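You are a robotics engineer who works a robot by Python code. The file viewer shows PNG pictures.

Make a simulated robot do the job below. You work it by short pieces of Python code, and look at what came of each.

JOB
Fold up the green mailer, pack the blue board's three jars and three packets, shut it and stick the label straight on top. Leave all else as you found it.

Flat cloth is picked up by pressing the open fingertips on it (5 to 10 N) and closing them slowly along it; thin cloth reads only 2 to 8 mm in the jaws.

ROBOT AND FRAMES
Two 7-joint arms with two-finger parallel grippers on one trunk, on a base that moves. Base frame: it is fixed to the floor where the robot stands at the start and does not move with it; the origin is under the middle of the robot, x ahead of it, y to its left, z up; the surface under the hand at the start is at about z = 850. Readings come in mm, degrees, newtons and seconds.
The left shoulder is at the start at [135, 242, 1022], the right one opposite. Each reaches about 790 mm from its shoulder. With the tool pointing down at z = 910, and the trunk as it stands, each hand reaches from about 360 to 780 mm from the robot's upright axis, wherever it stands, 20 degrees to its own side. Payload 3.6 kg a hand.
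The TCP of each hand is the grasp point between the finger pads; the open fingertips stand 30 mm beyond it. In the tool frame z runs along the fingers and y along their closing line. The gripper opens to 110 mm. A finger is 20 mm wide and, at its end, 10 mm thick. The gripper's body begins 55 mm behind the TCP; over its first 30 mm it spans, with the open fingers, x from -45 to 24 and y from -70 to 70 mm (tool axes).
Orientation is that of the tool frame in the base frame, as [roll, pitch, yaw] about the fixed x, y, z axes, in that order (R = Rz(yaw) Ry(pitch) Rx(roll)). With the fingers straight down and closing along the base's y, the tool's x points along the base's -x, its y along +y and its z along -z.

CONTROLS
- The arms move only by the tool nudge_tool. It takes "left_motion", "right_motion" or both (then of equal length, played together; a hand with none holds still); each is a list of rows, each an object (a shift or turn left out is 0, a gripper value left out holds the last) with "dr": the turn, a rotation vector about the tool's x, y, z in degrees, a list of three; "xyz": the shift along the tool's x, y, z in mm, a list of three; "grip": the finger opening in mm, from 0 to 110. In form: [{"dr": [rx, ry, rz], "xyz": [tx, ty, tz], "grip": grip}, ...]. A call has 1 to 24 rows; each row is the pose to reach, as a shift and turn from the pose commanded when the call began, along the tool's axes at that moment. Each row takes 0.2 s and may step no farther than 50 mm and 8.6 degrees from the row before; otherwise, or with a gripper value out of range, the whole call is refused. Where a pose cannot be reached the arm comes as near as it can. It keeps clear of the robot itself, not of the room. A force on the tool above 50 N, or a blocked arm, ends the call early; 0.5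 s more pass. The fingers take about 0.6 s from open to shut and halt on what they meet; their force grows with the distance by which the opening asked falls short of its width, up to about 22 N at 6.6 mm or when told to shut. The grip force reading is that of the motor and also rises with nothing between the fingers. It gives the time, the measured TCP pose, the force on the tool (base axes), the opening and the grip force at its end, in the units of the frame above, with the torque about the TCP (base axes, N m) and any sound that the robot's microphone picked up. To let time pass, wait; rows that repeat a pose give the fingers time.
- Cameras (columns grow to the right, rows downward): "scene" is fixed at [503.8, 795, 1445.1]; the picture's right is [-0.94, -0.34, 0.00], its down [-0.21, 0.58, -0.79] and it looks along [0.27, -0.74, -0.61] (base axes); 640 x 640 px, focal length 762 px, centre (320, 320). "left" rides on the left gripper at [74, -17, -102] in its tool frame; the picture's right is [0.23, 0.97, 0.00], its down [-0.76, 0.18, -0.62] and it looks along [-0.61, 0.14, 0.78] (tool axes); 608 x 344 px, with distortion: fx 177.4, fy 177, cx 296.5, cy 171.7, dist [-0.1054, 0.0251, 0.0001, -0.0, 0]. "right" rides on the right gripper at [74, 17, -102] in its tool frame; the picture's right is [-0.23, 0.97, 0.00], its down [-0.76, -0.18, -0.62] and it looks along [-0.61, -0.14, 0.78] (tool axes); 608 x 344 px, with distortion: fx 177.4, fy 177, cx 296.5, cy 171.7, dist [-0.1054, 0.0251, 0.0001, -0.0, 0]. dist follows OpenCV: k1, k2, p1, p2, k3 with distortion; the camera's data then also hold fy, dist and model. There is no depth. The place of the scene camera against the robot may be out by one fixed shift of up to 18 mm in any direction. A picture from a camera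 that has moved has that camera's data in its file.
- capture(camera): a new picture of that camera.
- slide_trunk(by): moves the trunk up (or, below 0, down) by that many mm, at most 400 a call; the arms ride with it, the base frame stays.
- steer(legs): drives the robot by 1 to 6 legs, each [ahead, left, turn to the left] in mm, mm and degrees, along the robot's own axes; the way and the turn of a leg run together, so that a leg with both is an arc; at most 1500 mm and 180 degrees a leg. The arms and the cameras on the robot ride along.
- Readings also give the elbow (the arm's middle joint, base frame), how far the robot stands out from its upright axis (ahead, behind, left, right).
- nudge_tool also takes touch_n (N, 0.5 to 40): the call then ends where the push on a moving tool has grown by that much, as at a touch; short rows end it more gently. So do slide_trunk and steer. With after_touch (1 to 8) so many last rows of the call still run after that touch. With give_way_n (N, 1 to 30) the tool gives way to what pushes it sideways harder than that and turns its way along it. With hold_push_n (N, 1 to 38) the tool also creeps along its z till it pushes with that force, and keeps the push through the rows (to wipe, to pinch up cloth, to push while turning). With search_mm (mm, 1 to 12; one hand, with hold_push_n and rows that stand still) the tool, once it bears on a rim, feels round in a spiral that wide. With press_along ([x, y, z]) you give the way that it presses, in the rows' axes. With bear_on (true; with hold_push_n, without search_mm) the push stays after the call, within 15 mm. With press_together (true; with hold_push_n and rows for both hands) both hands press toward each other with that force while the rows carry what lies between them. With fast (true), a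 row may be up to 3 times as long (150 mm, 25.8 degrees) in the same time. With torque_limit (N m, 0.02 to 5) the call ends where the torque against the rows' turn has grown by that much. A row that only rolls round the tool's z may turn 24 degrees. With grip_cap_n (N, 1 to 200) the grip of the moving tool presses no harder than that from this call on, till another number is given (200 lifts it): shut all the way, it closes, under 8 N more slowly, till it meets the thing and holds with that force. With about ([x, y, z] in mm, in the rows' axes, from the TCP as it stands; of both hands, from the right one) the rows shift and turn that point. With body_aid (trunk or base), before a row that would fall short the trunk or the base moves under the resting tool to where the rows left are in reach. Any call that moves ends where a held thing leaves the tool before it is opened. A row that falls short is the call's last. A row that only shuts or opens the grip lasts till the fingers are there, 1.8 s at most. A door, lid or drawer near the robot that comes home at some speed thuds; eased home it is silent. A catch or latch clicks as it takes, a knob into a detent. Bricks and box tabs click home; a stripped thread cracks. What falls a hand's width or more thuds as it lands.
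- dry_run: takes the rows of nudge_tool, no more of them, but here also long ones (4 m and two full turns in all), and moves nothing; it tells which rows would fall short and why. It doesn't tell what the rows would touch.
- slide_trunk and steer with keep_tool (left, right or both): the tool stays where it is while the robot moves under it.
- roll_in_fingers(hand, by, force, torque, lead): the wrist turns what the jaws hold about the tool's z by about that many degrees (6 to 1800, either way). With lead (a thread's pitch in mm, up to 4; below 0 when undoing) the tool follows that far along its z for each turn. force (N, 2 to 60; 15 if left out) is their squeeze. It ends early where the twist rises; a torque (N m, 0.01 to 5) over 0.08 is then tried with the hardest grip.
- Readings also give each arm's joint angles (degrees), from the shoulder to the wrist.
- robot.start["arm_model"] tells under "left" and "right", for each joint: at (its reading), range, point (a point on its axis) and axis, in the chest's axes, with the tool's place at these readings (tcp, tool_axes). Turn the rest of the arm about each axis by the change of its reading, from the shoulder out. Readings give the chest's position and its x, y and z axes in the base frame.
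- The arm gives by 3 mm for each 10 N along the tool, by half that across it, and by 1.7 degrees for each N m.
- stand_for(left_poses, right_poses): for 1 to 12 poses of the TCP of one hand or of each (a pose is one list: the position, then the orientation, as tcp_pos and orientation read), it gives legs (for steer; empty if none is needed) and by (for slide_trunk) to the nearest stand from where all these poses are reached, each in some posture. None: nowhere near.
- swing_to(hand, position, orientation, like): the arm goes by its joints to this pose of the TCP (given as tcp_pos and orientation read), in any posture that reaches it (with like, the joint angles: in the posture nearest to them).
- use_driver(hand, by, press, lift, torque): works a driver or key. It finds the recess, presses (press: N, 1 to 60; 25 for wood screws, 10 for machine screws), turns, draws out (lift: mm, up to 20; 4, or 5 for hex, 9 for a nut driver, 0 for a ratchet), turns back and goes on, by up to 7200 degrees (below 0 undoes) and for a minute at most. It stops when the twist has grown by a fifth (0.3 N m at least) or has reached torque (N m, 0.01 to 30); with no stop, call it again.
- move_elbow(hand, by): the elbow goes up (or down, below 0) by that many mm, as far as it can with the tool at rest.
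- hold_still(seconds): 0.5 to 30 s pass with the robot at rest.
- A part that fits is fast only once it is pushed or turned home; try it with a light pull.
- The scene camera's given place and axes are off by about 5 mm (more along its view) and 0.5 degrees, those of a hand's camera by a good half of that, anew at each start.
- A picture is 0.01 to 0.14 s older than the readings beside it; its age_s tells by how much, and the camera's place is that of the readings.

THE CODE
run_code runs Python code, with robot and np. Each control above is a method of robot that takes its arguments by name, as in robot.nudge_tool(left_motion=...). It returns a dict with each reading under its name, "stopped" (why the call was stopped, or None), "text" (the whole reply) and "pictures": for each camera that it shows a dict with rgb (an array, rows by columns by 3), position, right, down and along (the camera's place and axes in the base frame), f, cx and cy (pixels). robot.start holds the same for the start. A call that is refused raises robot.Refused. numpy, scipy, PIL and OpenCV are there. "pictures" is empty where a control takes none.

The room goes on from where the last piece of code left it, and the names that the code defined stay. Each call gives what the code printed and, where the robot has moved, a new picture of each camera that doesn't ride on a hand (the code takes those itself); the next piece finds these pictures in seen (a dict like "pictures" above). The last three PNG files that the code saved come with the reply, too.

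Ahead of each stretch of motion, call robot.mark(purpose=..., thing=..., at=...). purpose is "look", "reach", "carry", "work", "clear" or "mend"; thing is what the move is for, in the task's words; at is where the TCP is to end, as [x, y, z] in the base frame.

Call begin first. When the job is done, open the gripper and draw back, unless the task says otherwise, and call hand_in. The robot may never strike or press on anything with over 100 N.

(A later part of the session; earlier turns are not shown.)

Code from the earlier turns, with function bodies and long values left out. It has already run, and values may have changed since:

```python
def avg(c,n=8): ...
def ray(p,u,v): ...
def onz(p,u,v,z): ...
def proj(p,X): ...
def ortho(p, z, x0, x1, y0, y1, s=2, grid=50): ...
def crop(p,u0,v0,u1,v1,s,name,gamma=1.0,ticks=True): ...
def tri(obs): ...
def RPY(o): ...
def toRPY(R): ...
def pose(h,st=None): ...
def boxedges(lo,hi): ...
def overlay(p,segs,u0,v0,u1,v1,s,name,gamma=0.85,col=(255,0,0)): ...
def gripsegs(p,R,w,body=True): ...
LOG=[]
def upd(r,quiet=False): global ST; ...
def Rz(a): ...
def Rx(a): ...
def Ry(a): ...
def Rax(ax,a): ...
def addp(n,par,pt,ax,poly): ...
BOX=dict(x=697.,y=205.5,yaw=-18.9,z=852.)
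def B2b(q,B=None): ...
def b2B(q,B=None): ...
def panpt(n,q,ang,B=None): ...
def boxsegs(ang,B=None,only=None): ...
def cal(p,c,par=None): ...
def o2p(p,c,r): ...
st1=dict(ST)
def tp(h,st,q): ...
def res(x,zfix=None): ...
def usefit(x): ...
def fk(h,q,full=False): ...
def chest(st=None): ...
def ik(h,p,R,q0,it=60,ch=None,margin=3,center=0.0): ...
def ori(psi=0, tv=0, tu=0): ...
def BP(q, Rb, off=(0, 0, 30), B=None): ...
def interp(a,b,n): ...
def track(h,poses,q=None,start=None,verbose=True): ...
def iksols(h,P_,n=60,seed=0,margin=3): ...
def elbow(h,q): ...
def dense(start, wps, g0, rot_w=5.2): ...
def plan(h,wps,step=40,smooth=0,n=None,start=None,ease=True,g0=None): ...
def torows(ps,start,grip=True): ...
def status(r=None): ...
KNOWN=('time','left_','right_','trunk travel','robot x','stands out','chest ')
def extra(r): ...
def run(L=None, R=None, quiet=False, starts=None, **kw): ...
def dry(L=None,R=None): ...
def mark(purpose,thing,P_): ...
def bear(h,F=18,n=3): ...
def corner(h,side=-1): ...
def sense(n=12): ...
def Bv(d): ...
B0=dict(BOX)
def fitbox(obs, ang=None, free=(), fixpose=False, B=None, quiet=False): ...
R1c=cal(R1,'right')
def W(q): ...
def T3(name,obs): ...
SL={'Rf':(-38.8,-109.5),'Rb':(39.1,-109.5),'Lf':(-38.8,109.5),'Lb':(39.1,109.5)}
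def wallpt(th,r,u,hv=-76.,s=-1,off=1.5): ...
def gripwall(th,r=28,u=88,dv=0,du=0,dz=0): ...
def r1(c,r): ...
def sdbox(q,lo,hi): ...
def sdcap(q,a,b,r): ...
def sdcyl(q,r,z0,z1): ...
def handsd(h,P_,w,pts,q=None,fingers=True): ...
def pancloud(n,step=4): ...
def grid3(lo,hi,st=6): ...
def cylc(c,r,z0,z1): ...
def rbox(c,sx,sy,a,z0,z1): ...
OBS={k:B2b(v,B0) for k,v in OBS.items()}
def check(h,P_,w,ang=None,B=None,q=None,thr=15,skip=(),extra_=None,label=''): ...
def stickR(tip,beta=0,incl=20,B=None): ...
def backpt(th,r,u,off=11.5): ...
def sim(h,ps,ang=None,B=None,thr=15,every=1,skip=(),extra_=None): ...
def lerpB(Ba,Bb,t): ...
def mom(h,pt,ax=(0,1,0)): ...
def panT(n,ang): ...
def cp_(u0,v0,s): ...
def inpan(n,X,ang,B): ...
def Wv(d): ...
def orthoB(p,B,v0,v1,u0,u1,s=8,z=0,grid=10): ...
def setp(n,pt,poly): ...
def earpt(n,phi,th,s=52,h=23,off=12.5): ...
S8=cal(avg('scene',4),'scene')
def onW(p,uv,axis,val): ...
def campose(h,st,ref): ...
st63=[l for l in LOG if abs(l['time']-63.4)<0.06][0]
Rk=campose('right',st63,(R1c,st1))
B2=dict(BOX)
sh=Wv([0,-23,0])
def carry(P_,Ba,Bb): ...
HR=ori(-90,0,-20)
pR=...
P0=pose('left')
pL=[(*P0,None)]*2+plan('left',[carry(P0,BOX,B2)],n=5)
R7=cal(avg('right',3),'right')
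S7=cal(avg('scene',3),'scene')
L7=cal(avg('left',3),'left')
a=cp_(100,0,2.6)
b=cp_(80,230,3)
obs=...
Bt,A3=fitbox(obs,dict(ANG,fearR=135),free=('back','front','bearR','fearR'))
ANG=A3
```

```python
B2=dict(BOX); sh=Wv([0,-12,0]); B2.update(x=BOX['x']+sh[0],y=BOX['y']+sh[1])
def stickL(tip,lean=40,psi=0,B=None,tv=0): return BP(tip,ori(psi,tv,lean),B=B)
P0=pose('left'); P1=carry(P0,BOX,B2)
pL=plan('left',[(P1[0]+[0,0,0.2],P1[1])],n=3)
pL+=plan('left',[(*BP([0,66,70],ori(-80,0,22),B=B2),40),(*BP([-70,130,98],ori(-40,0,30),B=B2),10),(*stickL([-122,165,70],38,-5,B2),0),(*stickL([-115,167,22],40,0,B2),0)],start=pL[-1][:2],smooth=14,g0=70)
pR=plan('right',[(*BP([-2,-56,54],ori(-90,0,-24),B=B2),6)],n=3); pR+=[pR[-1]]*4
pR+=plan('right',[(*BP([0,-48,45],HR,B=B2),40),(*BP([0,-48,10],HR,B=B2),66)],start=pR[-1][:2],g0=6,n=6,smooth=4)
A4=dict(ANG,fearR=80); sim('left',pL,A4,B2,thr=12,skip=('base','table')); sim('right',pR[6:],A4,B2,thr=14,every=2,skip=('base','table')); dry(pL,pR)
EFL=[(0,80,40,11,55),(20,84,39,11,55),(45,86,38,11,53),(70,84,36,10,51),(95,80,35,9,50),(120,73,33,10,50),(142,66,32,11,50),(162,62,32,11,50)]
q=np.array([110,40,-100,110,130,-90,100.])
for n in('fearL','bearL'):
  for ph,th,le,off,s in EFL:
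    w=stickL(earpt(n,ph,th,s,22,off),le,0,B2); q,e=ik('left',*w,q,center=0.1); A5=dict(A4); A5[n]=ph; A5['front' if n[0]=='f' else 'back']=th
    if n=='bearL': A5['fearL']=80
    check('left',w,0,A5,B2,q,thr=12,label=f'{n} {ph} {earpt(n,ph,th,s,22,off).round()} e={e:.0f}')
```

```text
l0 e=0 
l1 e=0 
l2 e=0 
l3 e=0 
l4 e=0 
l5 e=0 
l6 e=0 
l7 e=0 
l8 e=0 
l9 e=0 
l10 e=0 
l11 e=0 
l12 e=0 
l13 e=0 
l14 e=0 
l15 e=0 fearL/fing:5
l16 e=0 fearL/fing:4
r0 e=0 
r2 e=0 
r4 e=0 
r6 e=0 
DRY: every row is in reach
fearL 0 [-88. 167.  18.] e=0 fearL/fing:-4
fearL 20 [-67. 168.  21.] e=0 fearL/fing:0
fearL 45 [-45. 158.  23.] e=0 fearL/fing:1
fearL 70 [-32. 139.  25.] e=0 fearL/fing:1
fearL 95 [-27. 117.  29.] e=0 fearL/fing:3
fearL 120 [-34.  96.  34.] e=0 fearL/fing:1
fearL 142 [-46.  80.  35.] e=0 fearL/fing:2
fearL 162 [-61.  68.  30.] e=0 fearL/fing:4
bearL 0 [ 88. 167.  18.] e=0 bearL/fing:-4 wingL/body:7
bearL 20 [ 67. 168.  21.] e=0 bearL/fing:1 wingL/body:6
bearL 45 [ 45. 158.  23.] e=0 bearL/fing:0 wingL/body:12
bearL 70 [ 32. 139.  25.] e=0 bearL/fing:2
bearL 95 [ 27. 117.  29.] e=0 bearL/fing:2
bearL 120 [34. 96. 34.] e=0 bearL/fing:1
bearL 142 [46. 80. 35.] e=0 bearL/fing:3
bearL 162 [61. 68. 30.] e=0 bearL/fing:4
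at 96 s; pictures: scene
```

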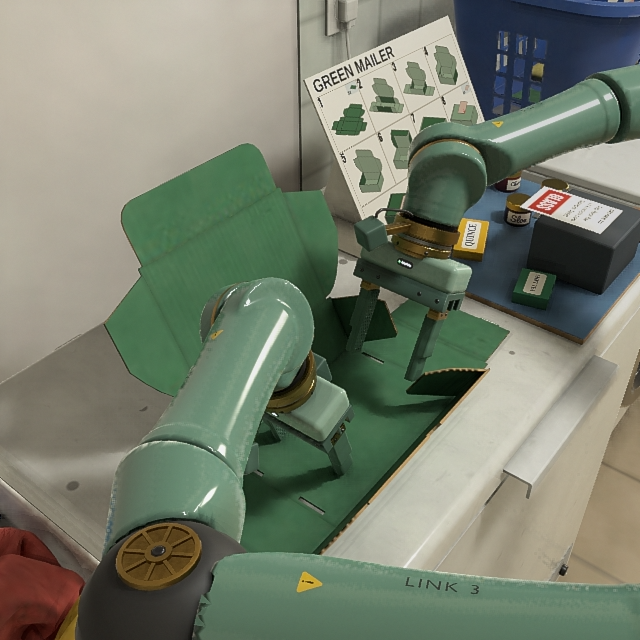

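```python
mark('reach','green mailer',pL[-1][:2]); r=run(L=pL,R=pR,quiet=True); BOX.update(B2)
if not r['stopped']:
    run(R=plan('right',[BP([0,-48,2.4],HR)],n=3),quiet=True)
    mark('work','green mailer',BP([0,-48,3.4],HR)); bear('right',22,3)
ANG=dict(front=62,back=61,bearR=78,fearR=80)
S7=cal(avg('scene',3),'scene'); overlay(S7,boxsegs(ANG),80,230,520,640,2.5,'c1.png',0.7)
L7=cal(avg('left',3),'left'); overlay(L7,boxsegs(ANG),0,0,608,260,2.2,'c3.png',0.7)
R7=cal(avg('right',3),'right'); overlay(R7,boxsegs(ANG),0,0,608,260,2.2,'c2.png',0.7)
```

```text
>> None ["left joints allow a turn about the tool's z of: [230.0, -140.0]", "right joints allow a turn about the tool's z of: [250.0, -120.0]", 'stops so far: 1, the hardest at 63 N']
  >> None ["right joints allow a turn about the tool's z of: [250.0, -120.0]", 'stops so far: 1, the hardest at 63 N']
  >> None ["right joints allow a turn about the tool's z of: [250.0, -120.0]", 'stops so far: 1, the hardest at 63 N']
left  tip[-116.8  169.1   21.6] z_ax[ 0.   -0.65 -0.76] y_ax[-0.    0.76 -0.65] F[-1.   0.4  0. ] T[ 0.01 -0.01  0.  ] w=0.0 gf=17.2 q=[  96   70 -104  122  124  -52   51]
right tip[ -0.1 -48.8   4.9] z_ax[ 0.    0.34 -0.94] y_ax[ 1. -0.  0.] F[-0.3  0.1 23.2] T[ 0.02  0.26 -0.05] w=65.5 gf=0.0 q=[  99   26 -103   90 -100   69  -49]
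at 103 s; pictures: scene, c1.png, c3.png, c2.png
```

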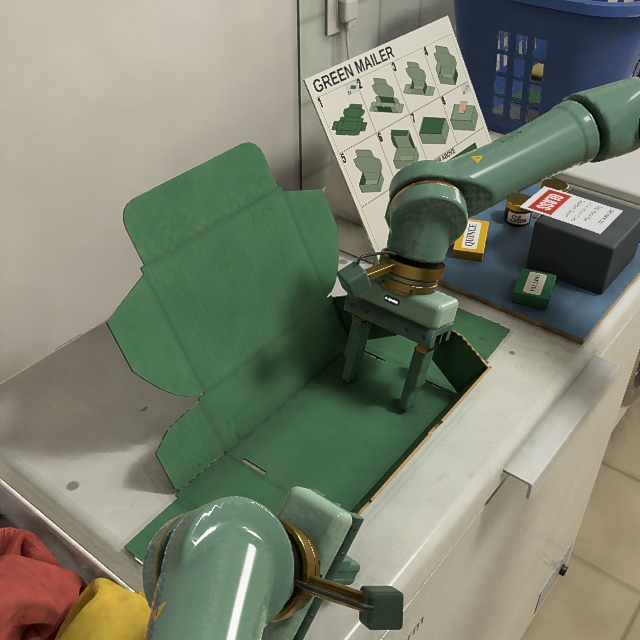

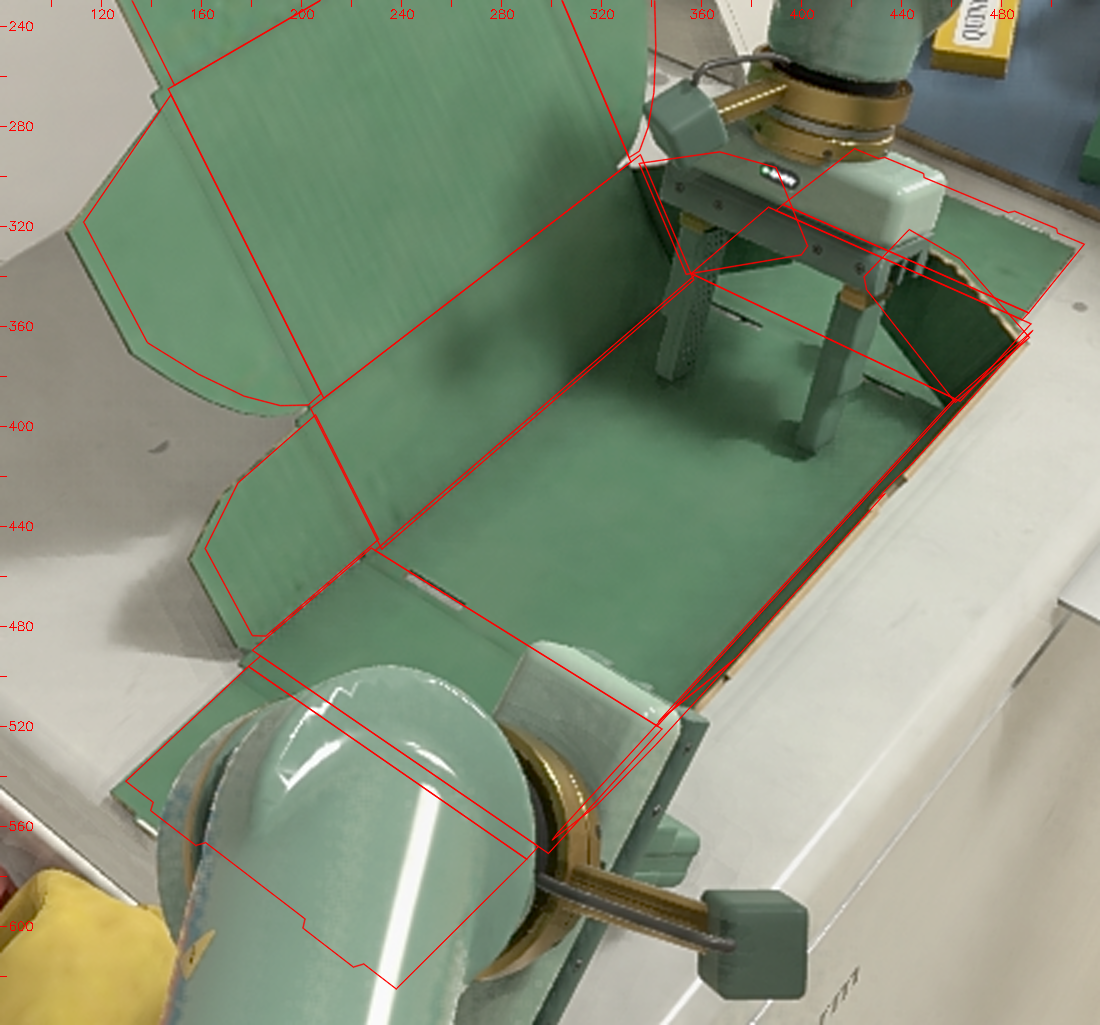

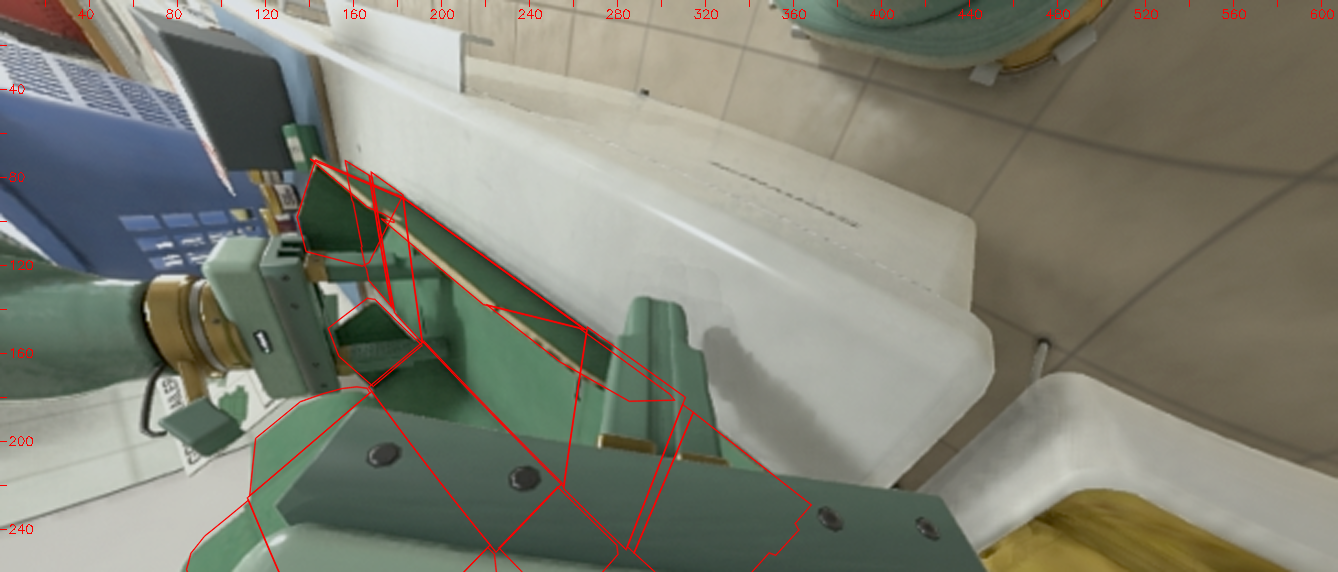

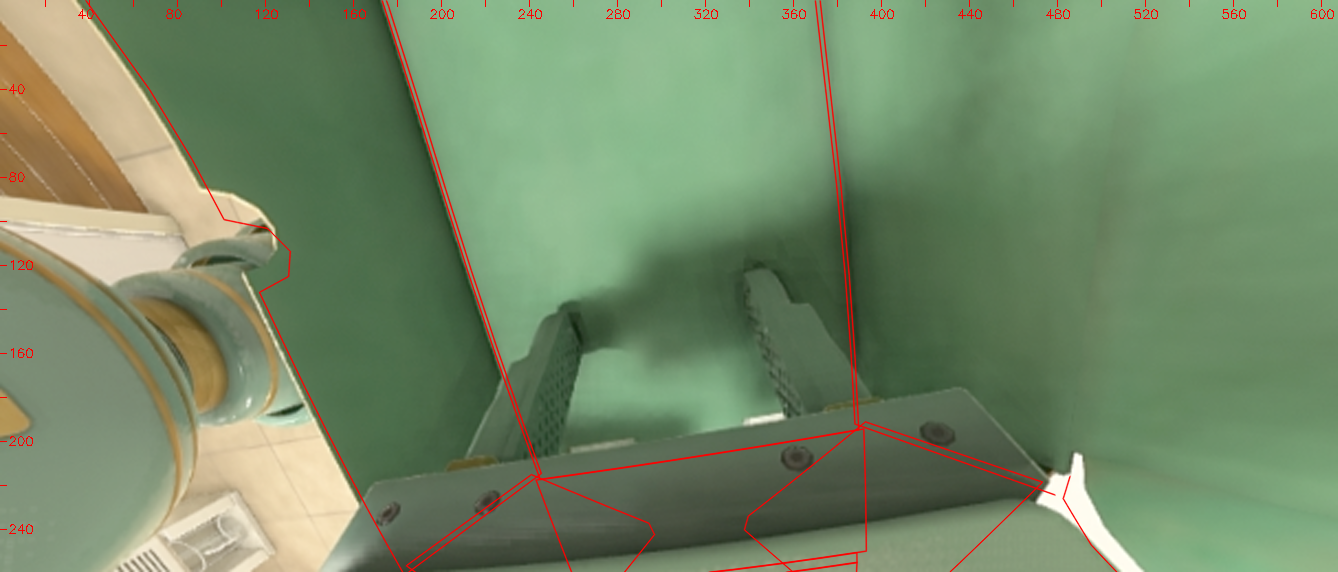

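```python
KNOWN=KNOWN+('left joints allow','right joints allow','stops so far')
sh=Bv([0,5,0]); BOX['x']+=sh[0]; BOX['y']+=sh[1]
EFL=[(0,80,40,11,55,22),(20,84,39,11,55,22),(45,86,38,11,53,22),(70,84,36,10,51,22),(95,78,35,9,50,21),(120,72,33,10,50,19),(142,66,32,11,50,16),(163,62,32,10,50,14)]
pL=plan('left',[stickL(earpt('fearL',ph,th,s,h,off),le) for ph,th,le,off,s,h in EFL],step=18,smooth=3)
mark('work','green mailer',pL[-1][:2]); r=run(L=pL)
L7=cal(avg('left',2),'left'); overlay(L7,boxsegs(dict(ANG,fearL=163)),0,0,608,260,2.2,'c3.png',0.7)
if not r['stopped']:
    pL=plan('left',[stickL([-35,90,33],33),stickL([-10,135,30],36),stickL([45,203,28],38),stickL([112,205,24],40),stickL([116,168,22],42)],smooth=10,step=36)
    sim('left',pL[2:],dict(ANG,fearL=80),thr=10); dry(pL)
    mark('reach','green mailer',pL[-1][:2]); run(L=pL)
    S7=cal(avg('scene',3),'scene'); overlay(S7,boxsegs(dict(ANG,fearL=80)),80,230,520,640,2.5,'c1.png',0.7)
    L7=cal(avg('left',2),'left'); overlay(L7,boxsegs(dict(ANG,fearL=80)),0,0,608,260,2.2,'c2.png',0.7)
```

```text
t 106.1
left  tip[-58.1  64.7  21.3] z_ax[ 0.   -0.53 -0.85] y_ax[ 0.    0.85 -0.53] F[0.7 0.  0.8] T[ 0.   -0.04 -0.02] w=0.0 gf=17.1 q=[ 103   44 -108  111  116  -53   73]
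right tip[ -0.2 -53.7   5. ] z_ax[ 0.    0.34 -0.94] y_ax[ 1. -0.  0.] F[ 0.2 -0.5 21.5] T[ 0.03  0.21 -0.02] w=65.5 gf=0.1 q=[  99   26 -103   90 -100   69  -49]
l0 e=0 fearL/fing:6
l1 e=0 
l2 e=0 cloth/body:2
l3 e=0 cloth/body:-7
l4 e=0 cloth/body:-9
l5 e=0 cloth/body:-2 bearL/fing:8
l6 e=0 bearL/fing:6 cloth/body:6
DRY: every row is in reach
t 108.4
left  tip[116.8 169.6  21.3] z_ax[-0.   -0.67 -0.74] y_ax[ 0.    0.74 -0.67] F[ 0.5  0.4 -0.6] T[-0.01  0.02  0.  ] w=0.0 gf=17.5 q=[ 85  33 -78  50 146 -88  34]
right tip[ -0.2 -53.7   5. ] z_ax[ 0.    0.34 -0.94] y_ax[ 1. -0.  0.] F[-0.5 -0.1 20.4] T[0.04 0.23 0.02] w=65.5 gf=0.2 q=[  99   26 -103   90 -100   69  -49]
at 108 s; pictures: scene, c3.png, c1.png, c2.png
```

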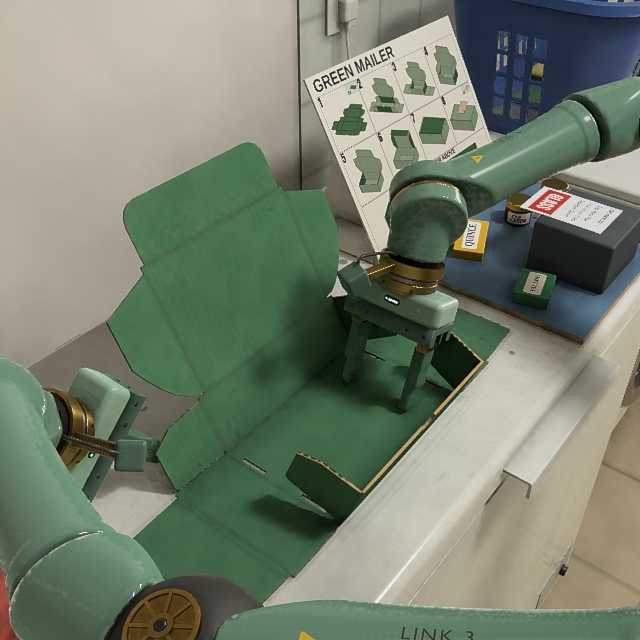

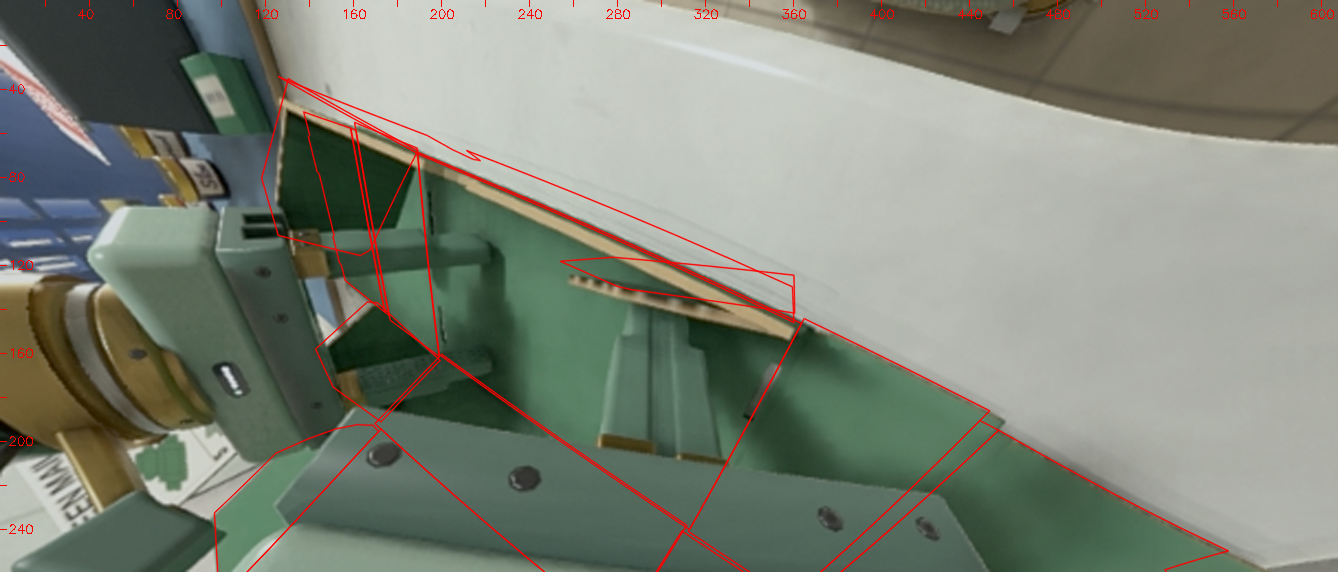

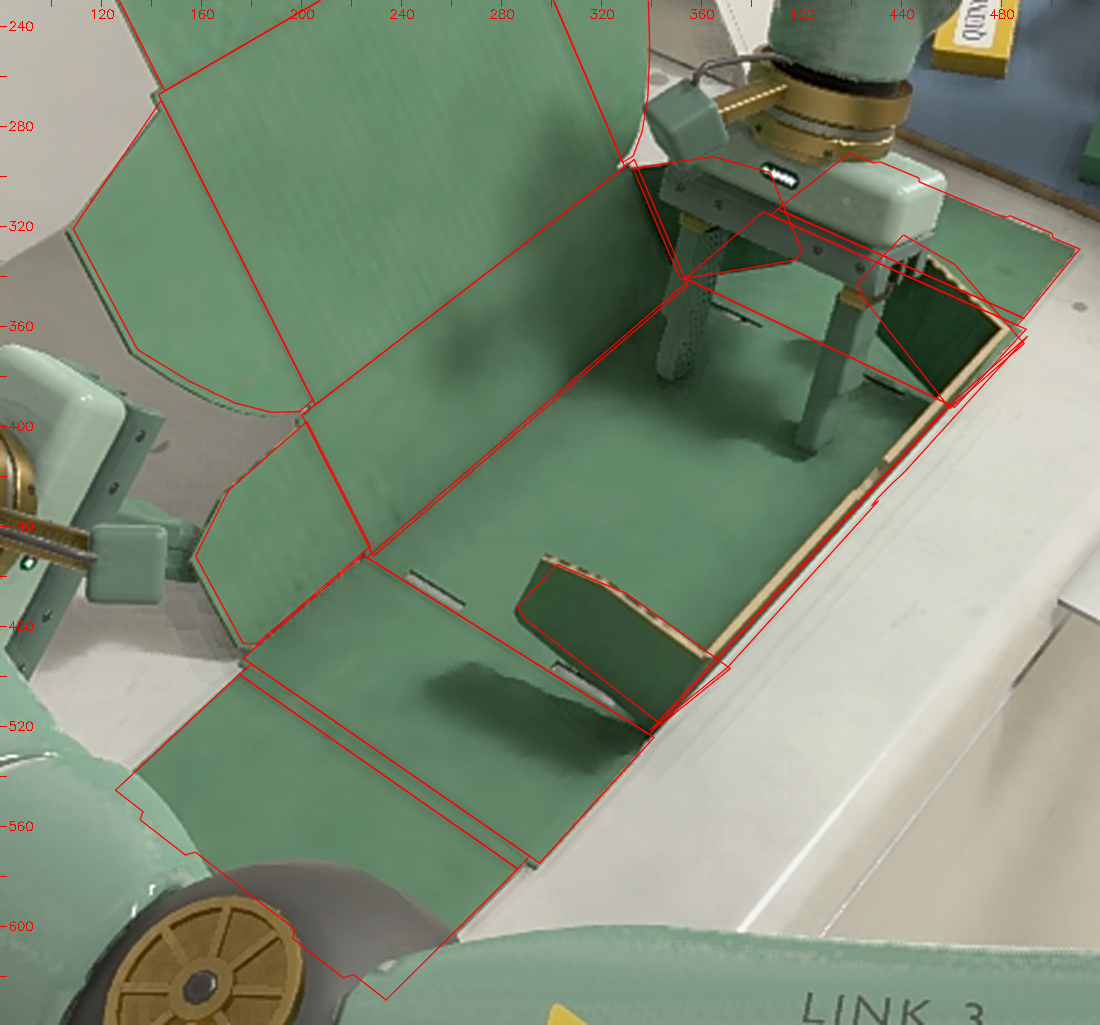

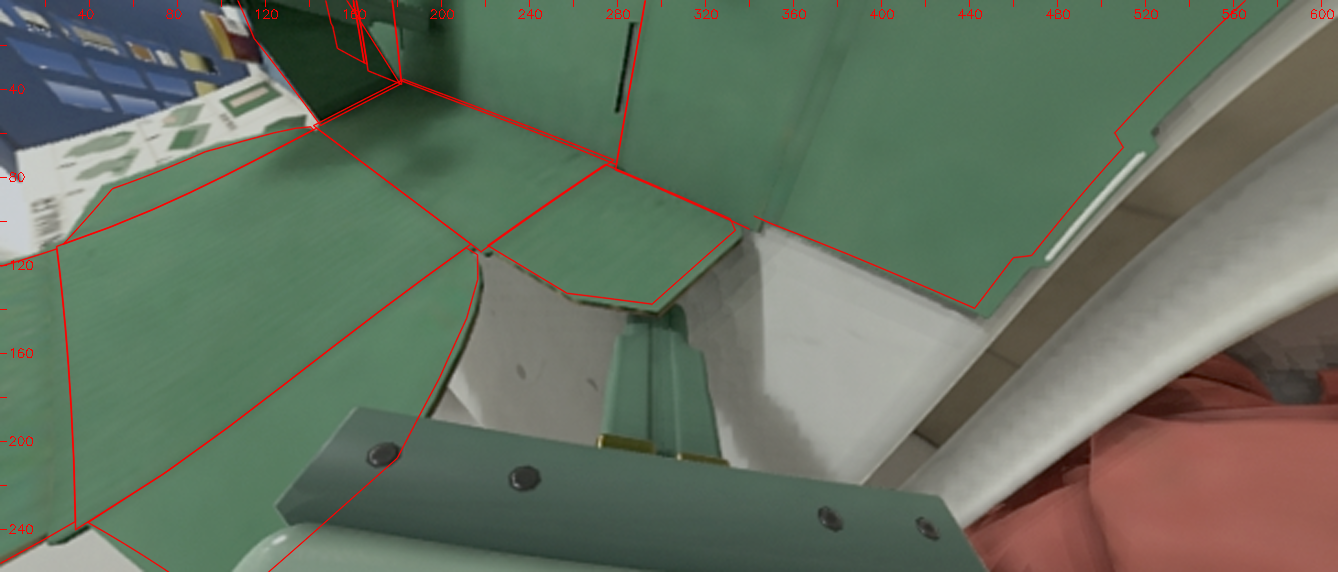

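```python
sh=Bv([0,1.5,0]); BOX['x']+=sh[0]; BOX['y']+=sh[1]
EBL=[(0,78,42,11,55,22),(20,84,41,11,55,22),(45,86,39,11,53,22),(70,84,36,10,51,22),(95,78,35,9,50,21),(120,72,33,10,50,19),(142,68,32,11,50,16),(163,66,32,10,50,14)]
pL=plan('left',[stickL(earpt('bearL',ph,th,s,h,off),le) for ph,th,le,off,s,h in EBL],step=18,smooth=3)
mark('work','green mailer',pL[-1][:2]); r=run(L=pL)
ANG.update(front=69,fearL=85,back=66)
L7=cal(avg('left',2),'left'); overlay(L7,boxsegs(dict(ANG,bearL=163)),0,0,608,260,2.2,'c3.png',0.7)
```

```text
t 111.1
left  tip[57.4 66.  23.3] z_ax[-0.   -0.54 -0.84] y_ax[-0.01  0.84 -0.54] F[0.1 0.6 0.6] T[-0.03  0.01 -0.03] w=0.0 gf=16.8 q=[ 89  33 -87  79 127 -74  60]
right tip[ -0.1 -55.3   5. ] z_ax[ 0.    0.34 -0.94] y_ax[ 1. -0.  0.] F[-0.9  0.5 21.2] T[ 0.02  0.21 -0.02] w=65.5 gf=0.1 q=[  99   26 -103   90 -100   69  -49]
at 111 s; pictures: scene, c3.png
```

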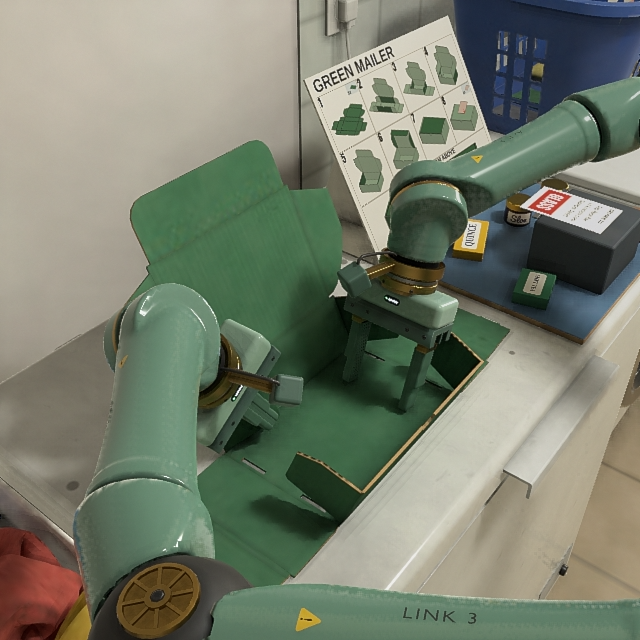

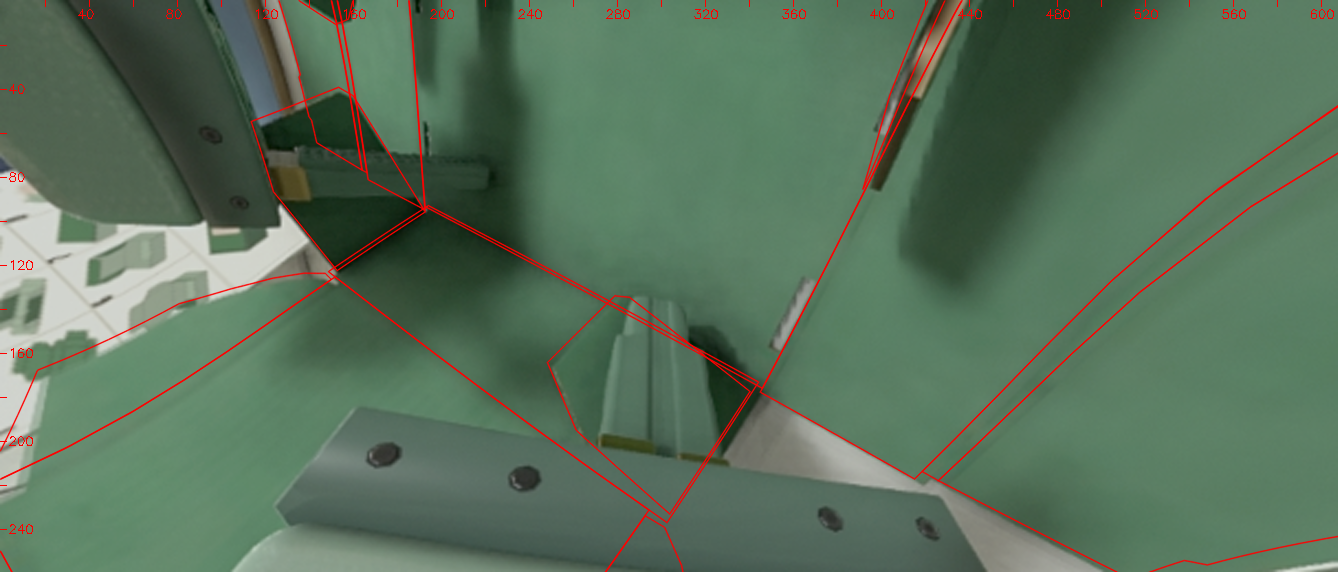

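```python
RsL=ori(0,0,2.8)
pL=plan('left',[(*stickL([32,92,33],32),0),(*stickL([9,130,32],27),0),(*stickL([2,190,30],12),30),(*BP([0,222,22],RsL),80),(*BP([0,222,8],RsL),80)],smooth=9,step=34)
ANG.update(bearL=85,back=67); sim('left',pL[2:],ANG,thr=10,skip=('table',)); r=dry(pL)
mark('reach','green mailer',pL[-1][:2]); run(L=pL); print(corner('left',1))
L7=cal(avg('left',3),'left'); overlay(L7,boxsegs(ANG),60,0,500,240,3,'c3.png',0.7)
```

```text
l0 e=0 bearL/fing:5
l1 e=0 
l2 e=0 
l3 e=0 
l4 e=0 
l5 e=0 rim/fing:6 inL/fing:8
DRY: every row is in reach
t 113.3
left  tip[  0.7 222.6   7.3] z_ax[ 0.   -0.04 -1.  ] y_ax[ 0.    1.   -0.04] F[ 0.5 -0.3  0.6] T[-0.04  0.02  0.02] w=80.3 gf=0.0 q=[ 99  47 -99  98 117 -93  79]
right tip[ -0.2 -55.2   5. ] z_ax[ 0.    0.34 -0.94] y_ax[ 1. -0.  0.] F[-0.3  0.4 21.7] T[ 0.04  0.23 -0.02] w=65.5 gf=0.0 q=[  99   26 -103   90 -100   69  -49]
[  0.76 262.76   5.59]
at 113 s; pictures: scene, c3.png
```

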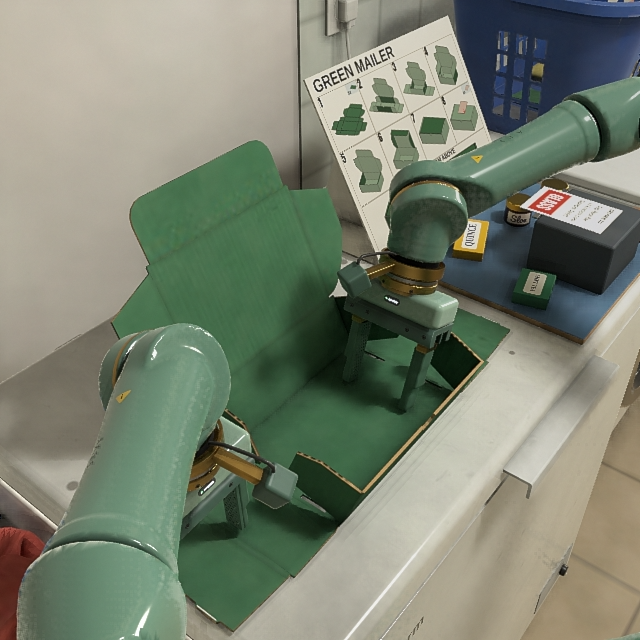

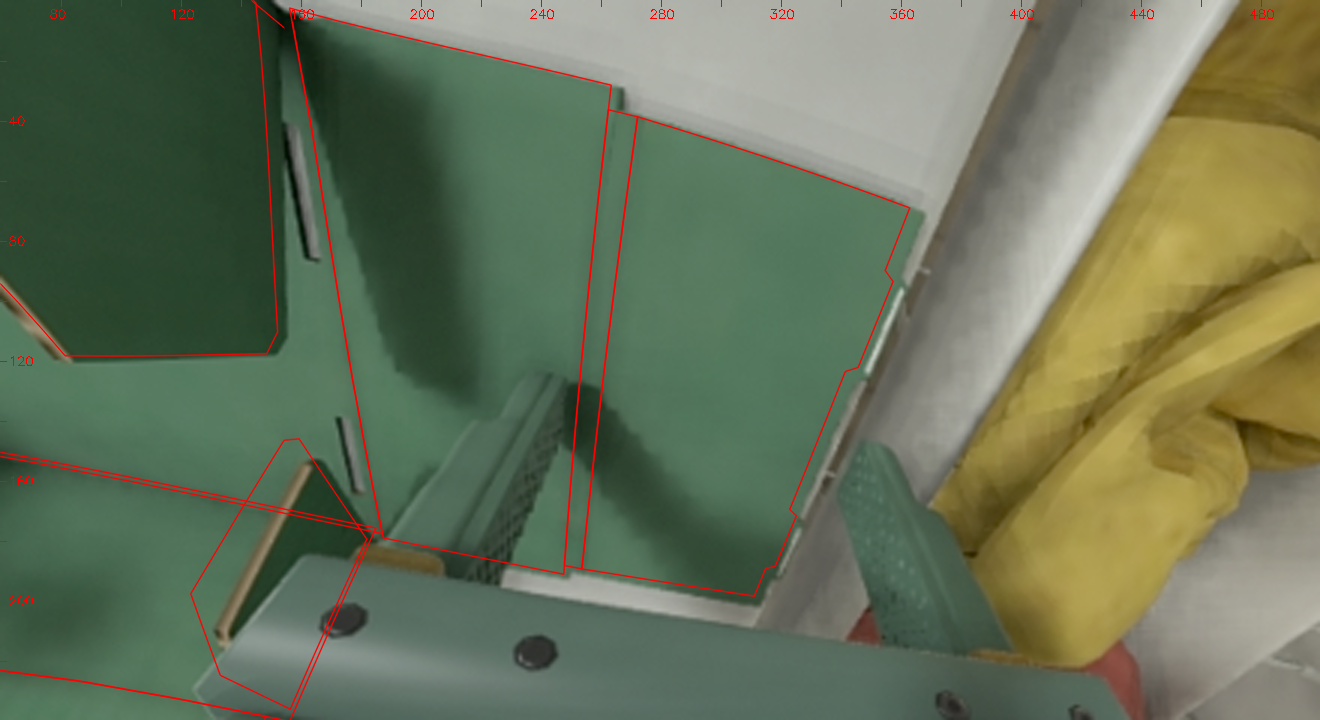

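```python
sh=Bv([0,2,0]); BOX['x']+=sh[0]; BOX['y']+=sh[1]
p,R=pose('left'); R2=Rz(BOX['yaw'])@ori(0,0,3.2)
r=run(L=[(p+Bv([0,0.5,-d]),R2,None) for d in(3,5.5,7.5,9,10)],touch_n=3); print(corner('left',1))
p,R=pose('left'); q=p-[0,0,0.5]
mark('work','green mailer',(q,R)); run(L=[(q,R,72),(q,R,60),(q,R,50),(q,R,50)],grip_cap_n=4.5); print(corner('left',1))
```

```text
>> stopped in row 5 (left hand): the force on the tool changed by as much as was asked; the commanded pose now lies on the row's line, as far along as the tool got ["stopped in row 5 (left hand): the force on the tool changed by as much as was asked; the commanded pose now lies on the row's line, as far along as the tool got"]
t 114.8
left  tip[  0.6 222.6   0.5] z_ax[ 0.   -0.05 -1.  ] y_ax[ 0.    1.   -0.05] F[0.5 0.1 0. ] T[-0.02 -0.04 -0.01] w=80.3 gf=0.0 q=[ 98  48 -99  97 116 -92  78]
right tip[ -0.2 -57.2   5. ] z_ax[ 0.    0.34 -0.94] y_ax[ 1. -0.  0.] F[-0.5 -0.6 21. ] T[0.05 0.21 0.05] w=65.5 gf=0.1 q=[  99   26 -103   90 -100   69  -49]
[  0.73 262.71  -1.62]
t 121.8
left  tip[  1.8 225.7  -0.1] z_ax[-0.   -0.05 -1.  ] y_ax[-0.    1.   -0.05] F[-0.5  6.4  0.7] T[0.23 0.04 0.02] w=60.2 gf=4.1 q=[ 98  48 -99  97 116 -92  77]
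right tip[ -0.1 -57.4   4.9] z_ax[ 0.    0.34 -0.94] y_ax[ 1. -0.  0.] F[ 0.2 -1.4 21.2] T[-0.02  0.19  0.02] w=65.5 gf=0.2 q=[  99   26 -103   90 -100   69  -49]
[  1.67 255.75  -1.64]
at 122 s; pictures: scene
```

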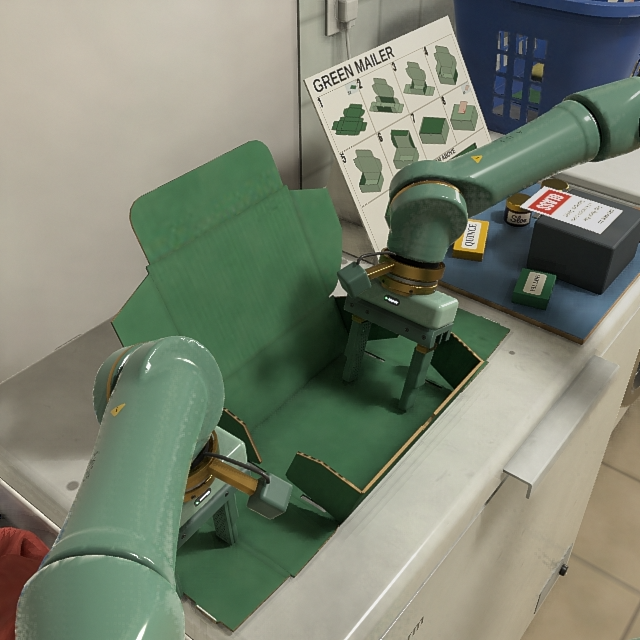

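```python
p,R=pose('left'); rows=[]; Lr=140.
for al,ex in zip((1.5,5,11,19,28,38,48,57),(0.2,0.5,0.9,1.4,2,2.5,3,3)):
    t=np.radians(al); rows.append((p+Bv([0,-(Lr*(1-np.cos(t))+ex),Lr*np.sin(t)+0.3]),R,None))
rows+=[(p+Bv([0,-84,117]),R,None),(p+Bv([0,-96,108]),R,None)]
mark('work','green mailer',rows[-1][:2]); run(L=rows); print(corner('left',1))
L7=cal(avg('left',3),'left'); overlay(L7,boxsegs(dict(ANG,outL=72,bearL=85)),60,0,500,240,3,'c3.png',0.7)
```

```text
t 124.2
left  tip[  0.8 127.8 109.3] z_ax[ 0.   -0.05 -1.  ] y_ax[-0.    1.   -0.05] F[-1.2  1.9  2.3] T[0.07 0.02 0.01] w=51.5 gf=0.8 q=[ 112   34  -98   96  132 -102   93]
right tip[ -0.1 -57.4   5. ] z_ax[ 0.    0.34 -0.94] y_ax[ 1. -0.  0.] F[ 0.2 -1.7 21.4] T[0.01 0.2  0.02] w=65.5 gf=0.2 q=[  99   26 -103   90 -100   69  -49]
[  0.71 153.47 107.98]
at 124 s; pictures: scene, c3.png
```

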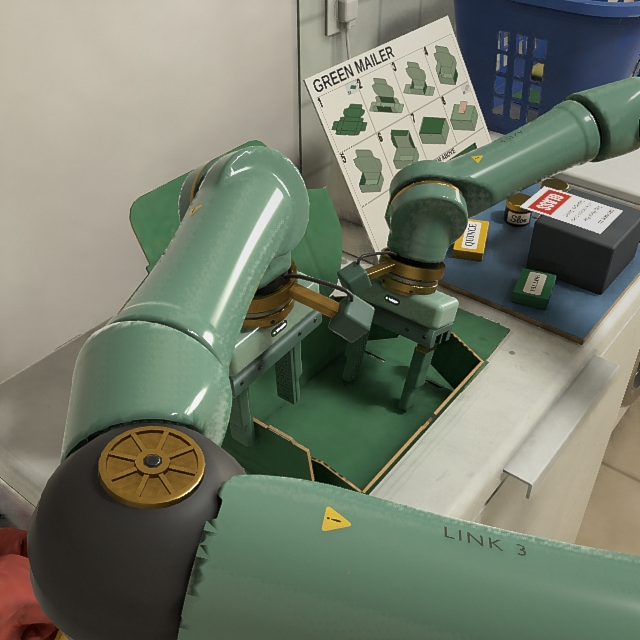

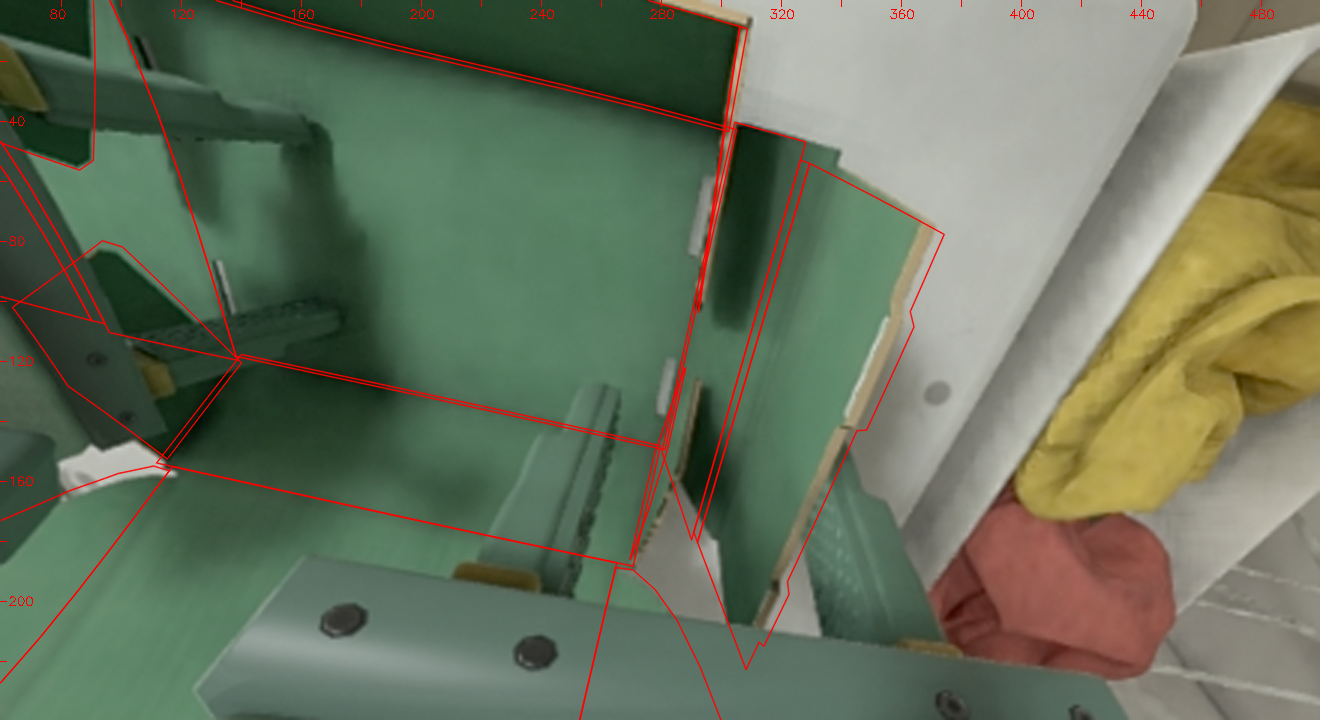

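```python
import inspect
status()
Sa=cal(avg('scene',6),'scene'); La=cal(avg('left',6),'left'); Ra=cal(avg('right',6),'right')
crop(Sa,0,0,640,640,2,'a.png'); crop(La,0,0,608,344,2,'b.png'); crop(Ra,0,0,608,344,2,'c.png')
```

```text
left  tip[  0.8 127.8 109.3] z_ax[ 0.   -0.05 -1.  ] y_ax[-0.    1.   -0.05] F[-1.2  1.9  2.3] T[0.07 0.02 0.01] w=51.5 gf=0.8 q=[ 112   34  -98   96  132 -102   93]
right tip[ -0.1 -57.4   5. ] z_ax[ 0.    0.34 -0.94] y_ax[ 1. -0.  0.] F[ 0.2 -1.7 21.4] T[0.01 0.2  0.02] w=65.5 gf=0.2 q=[  99   26 -103   90 -100   69  -49]
at 124 s; pictures: a.png, b.png, c.png
```

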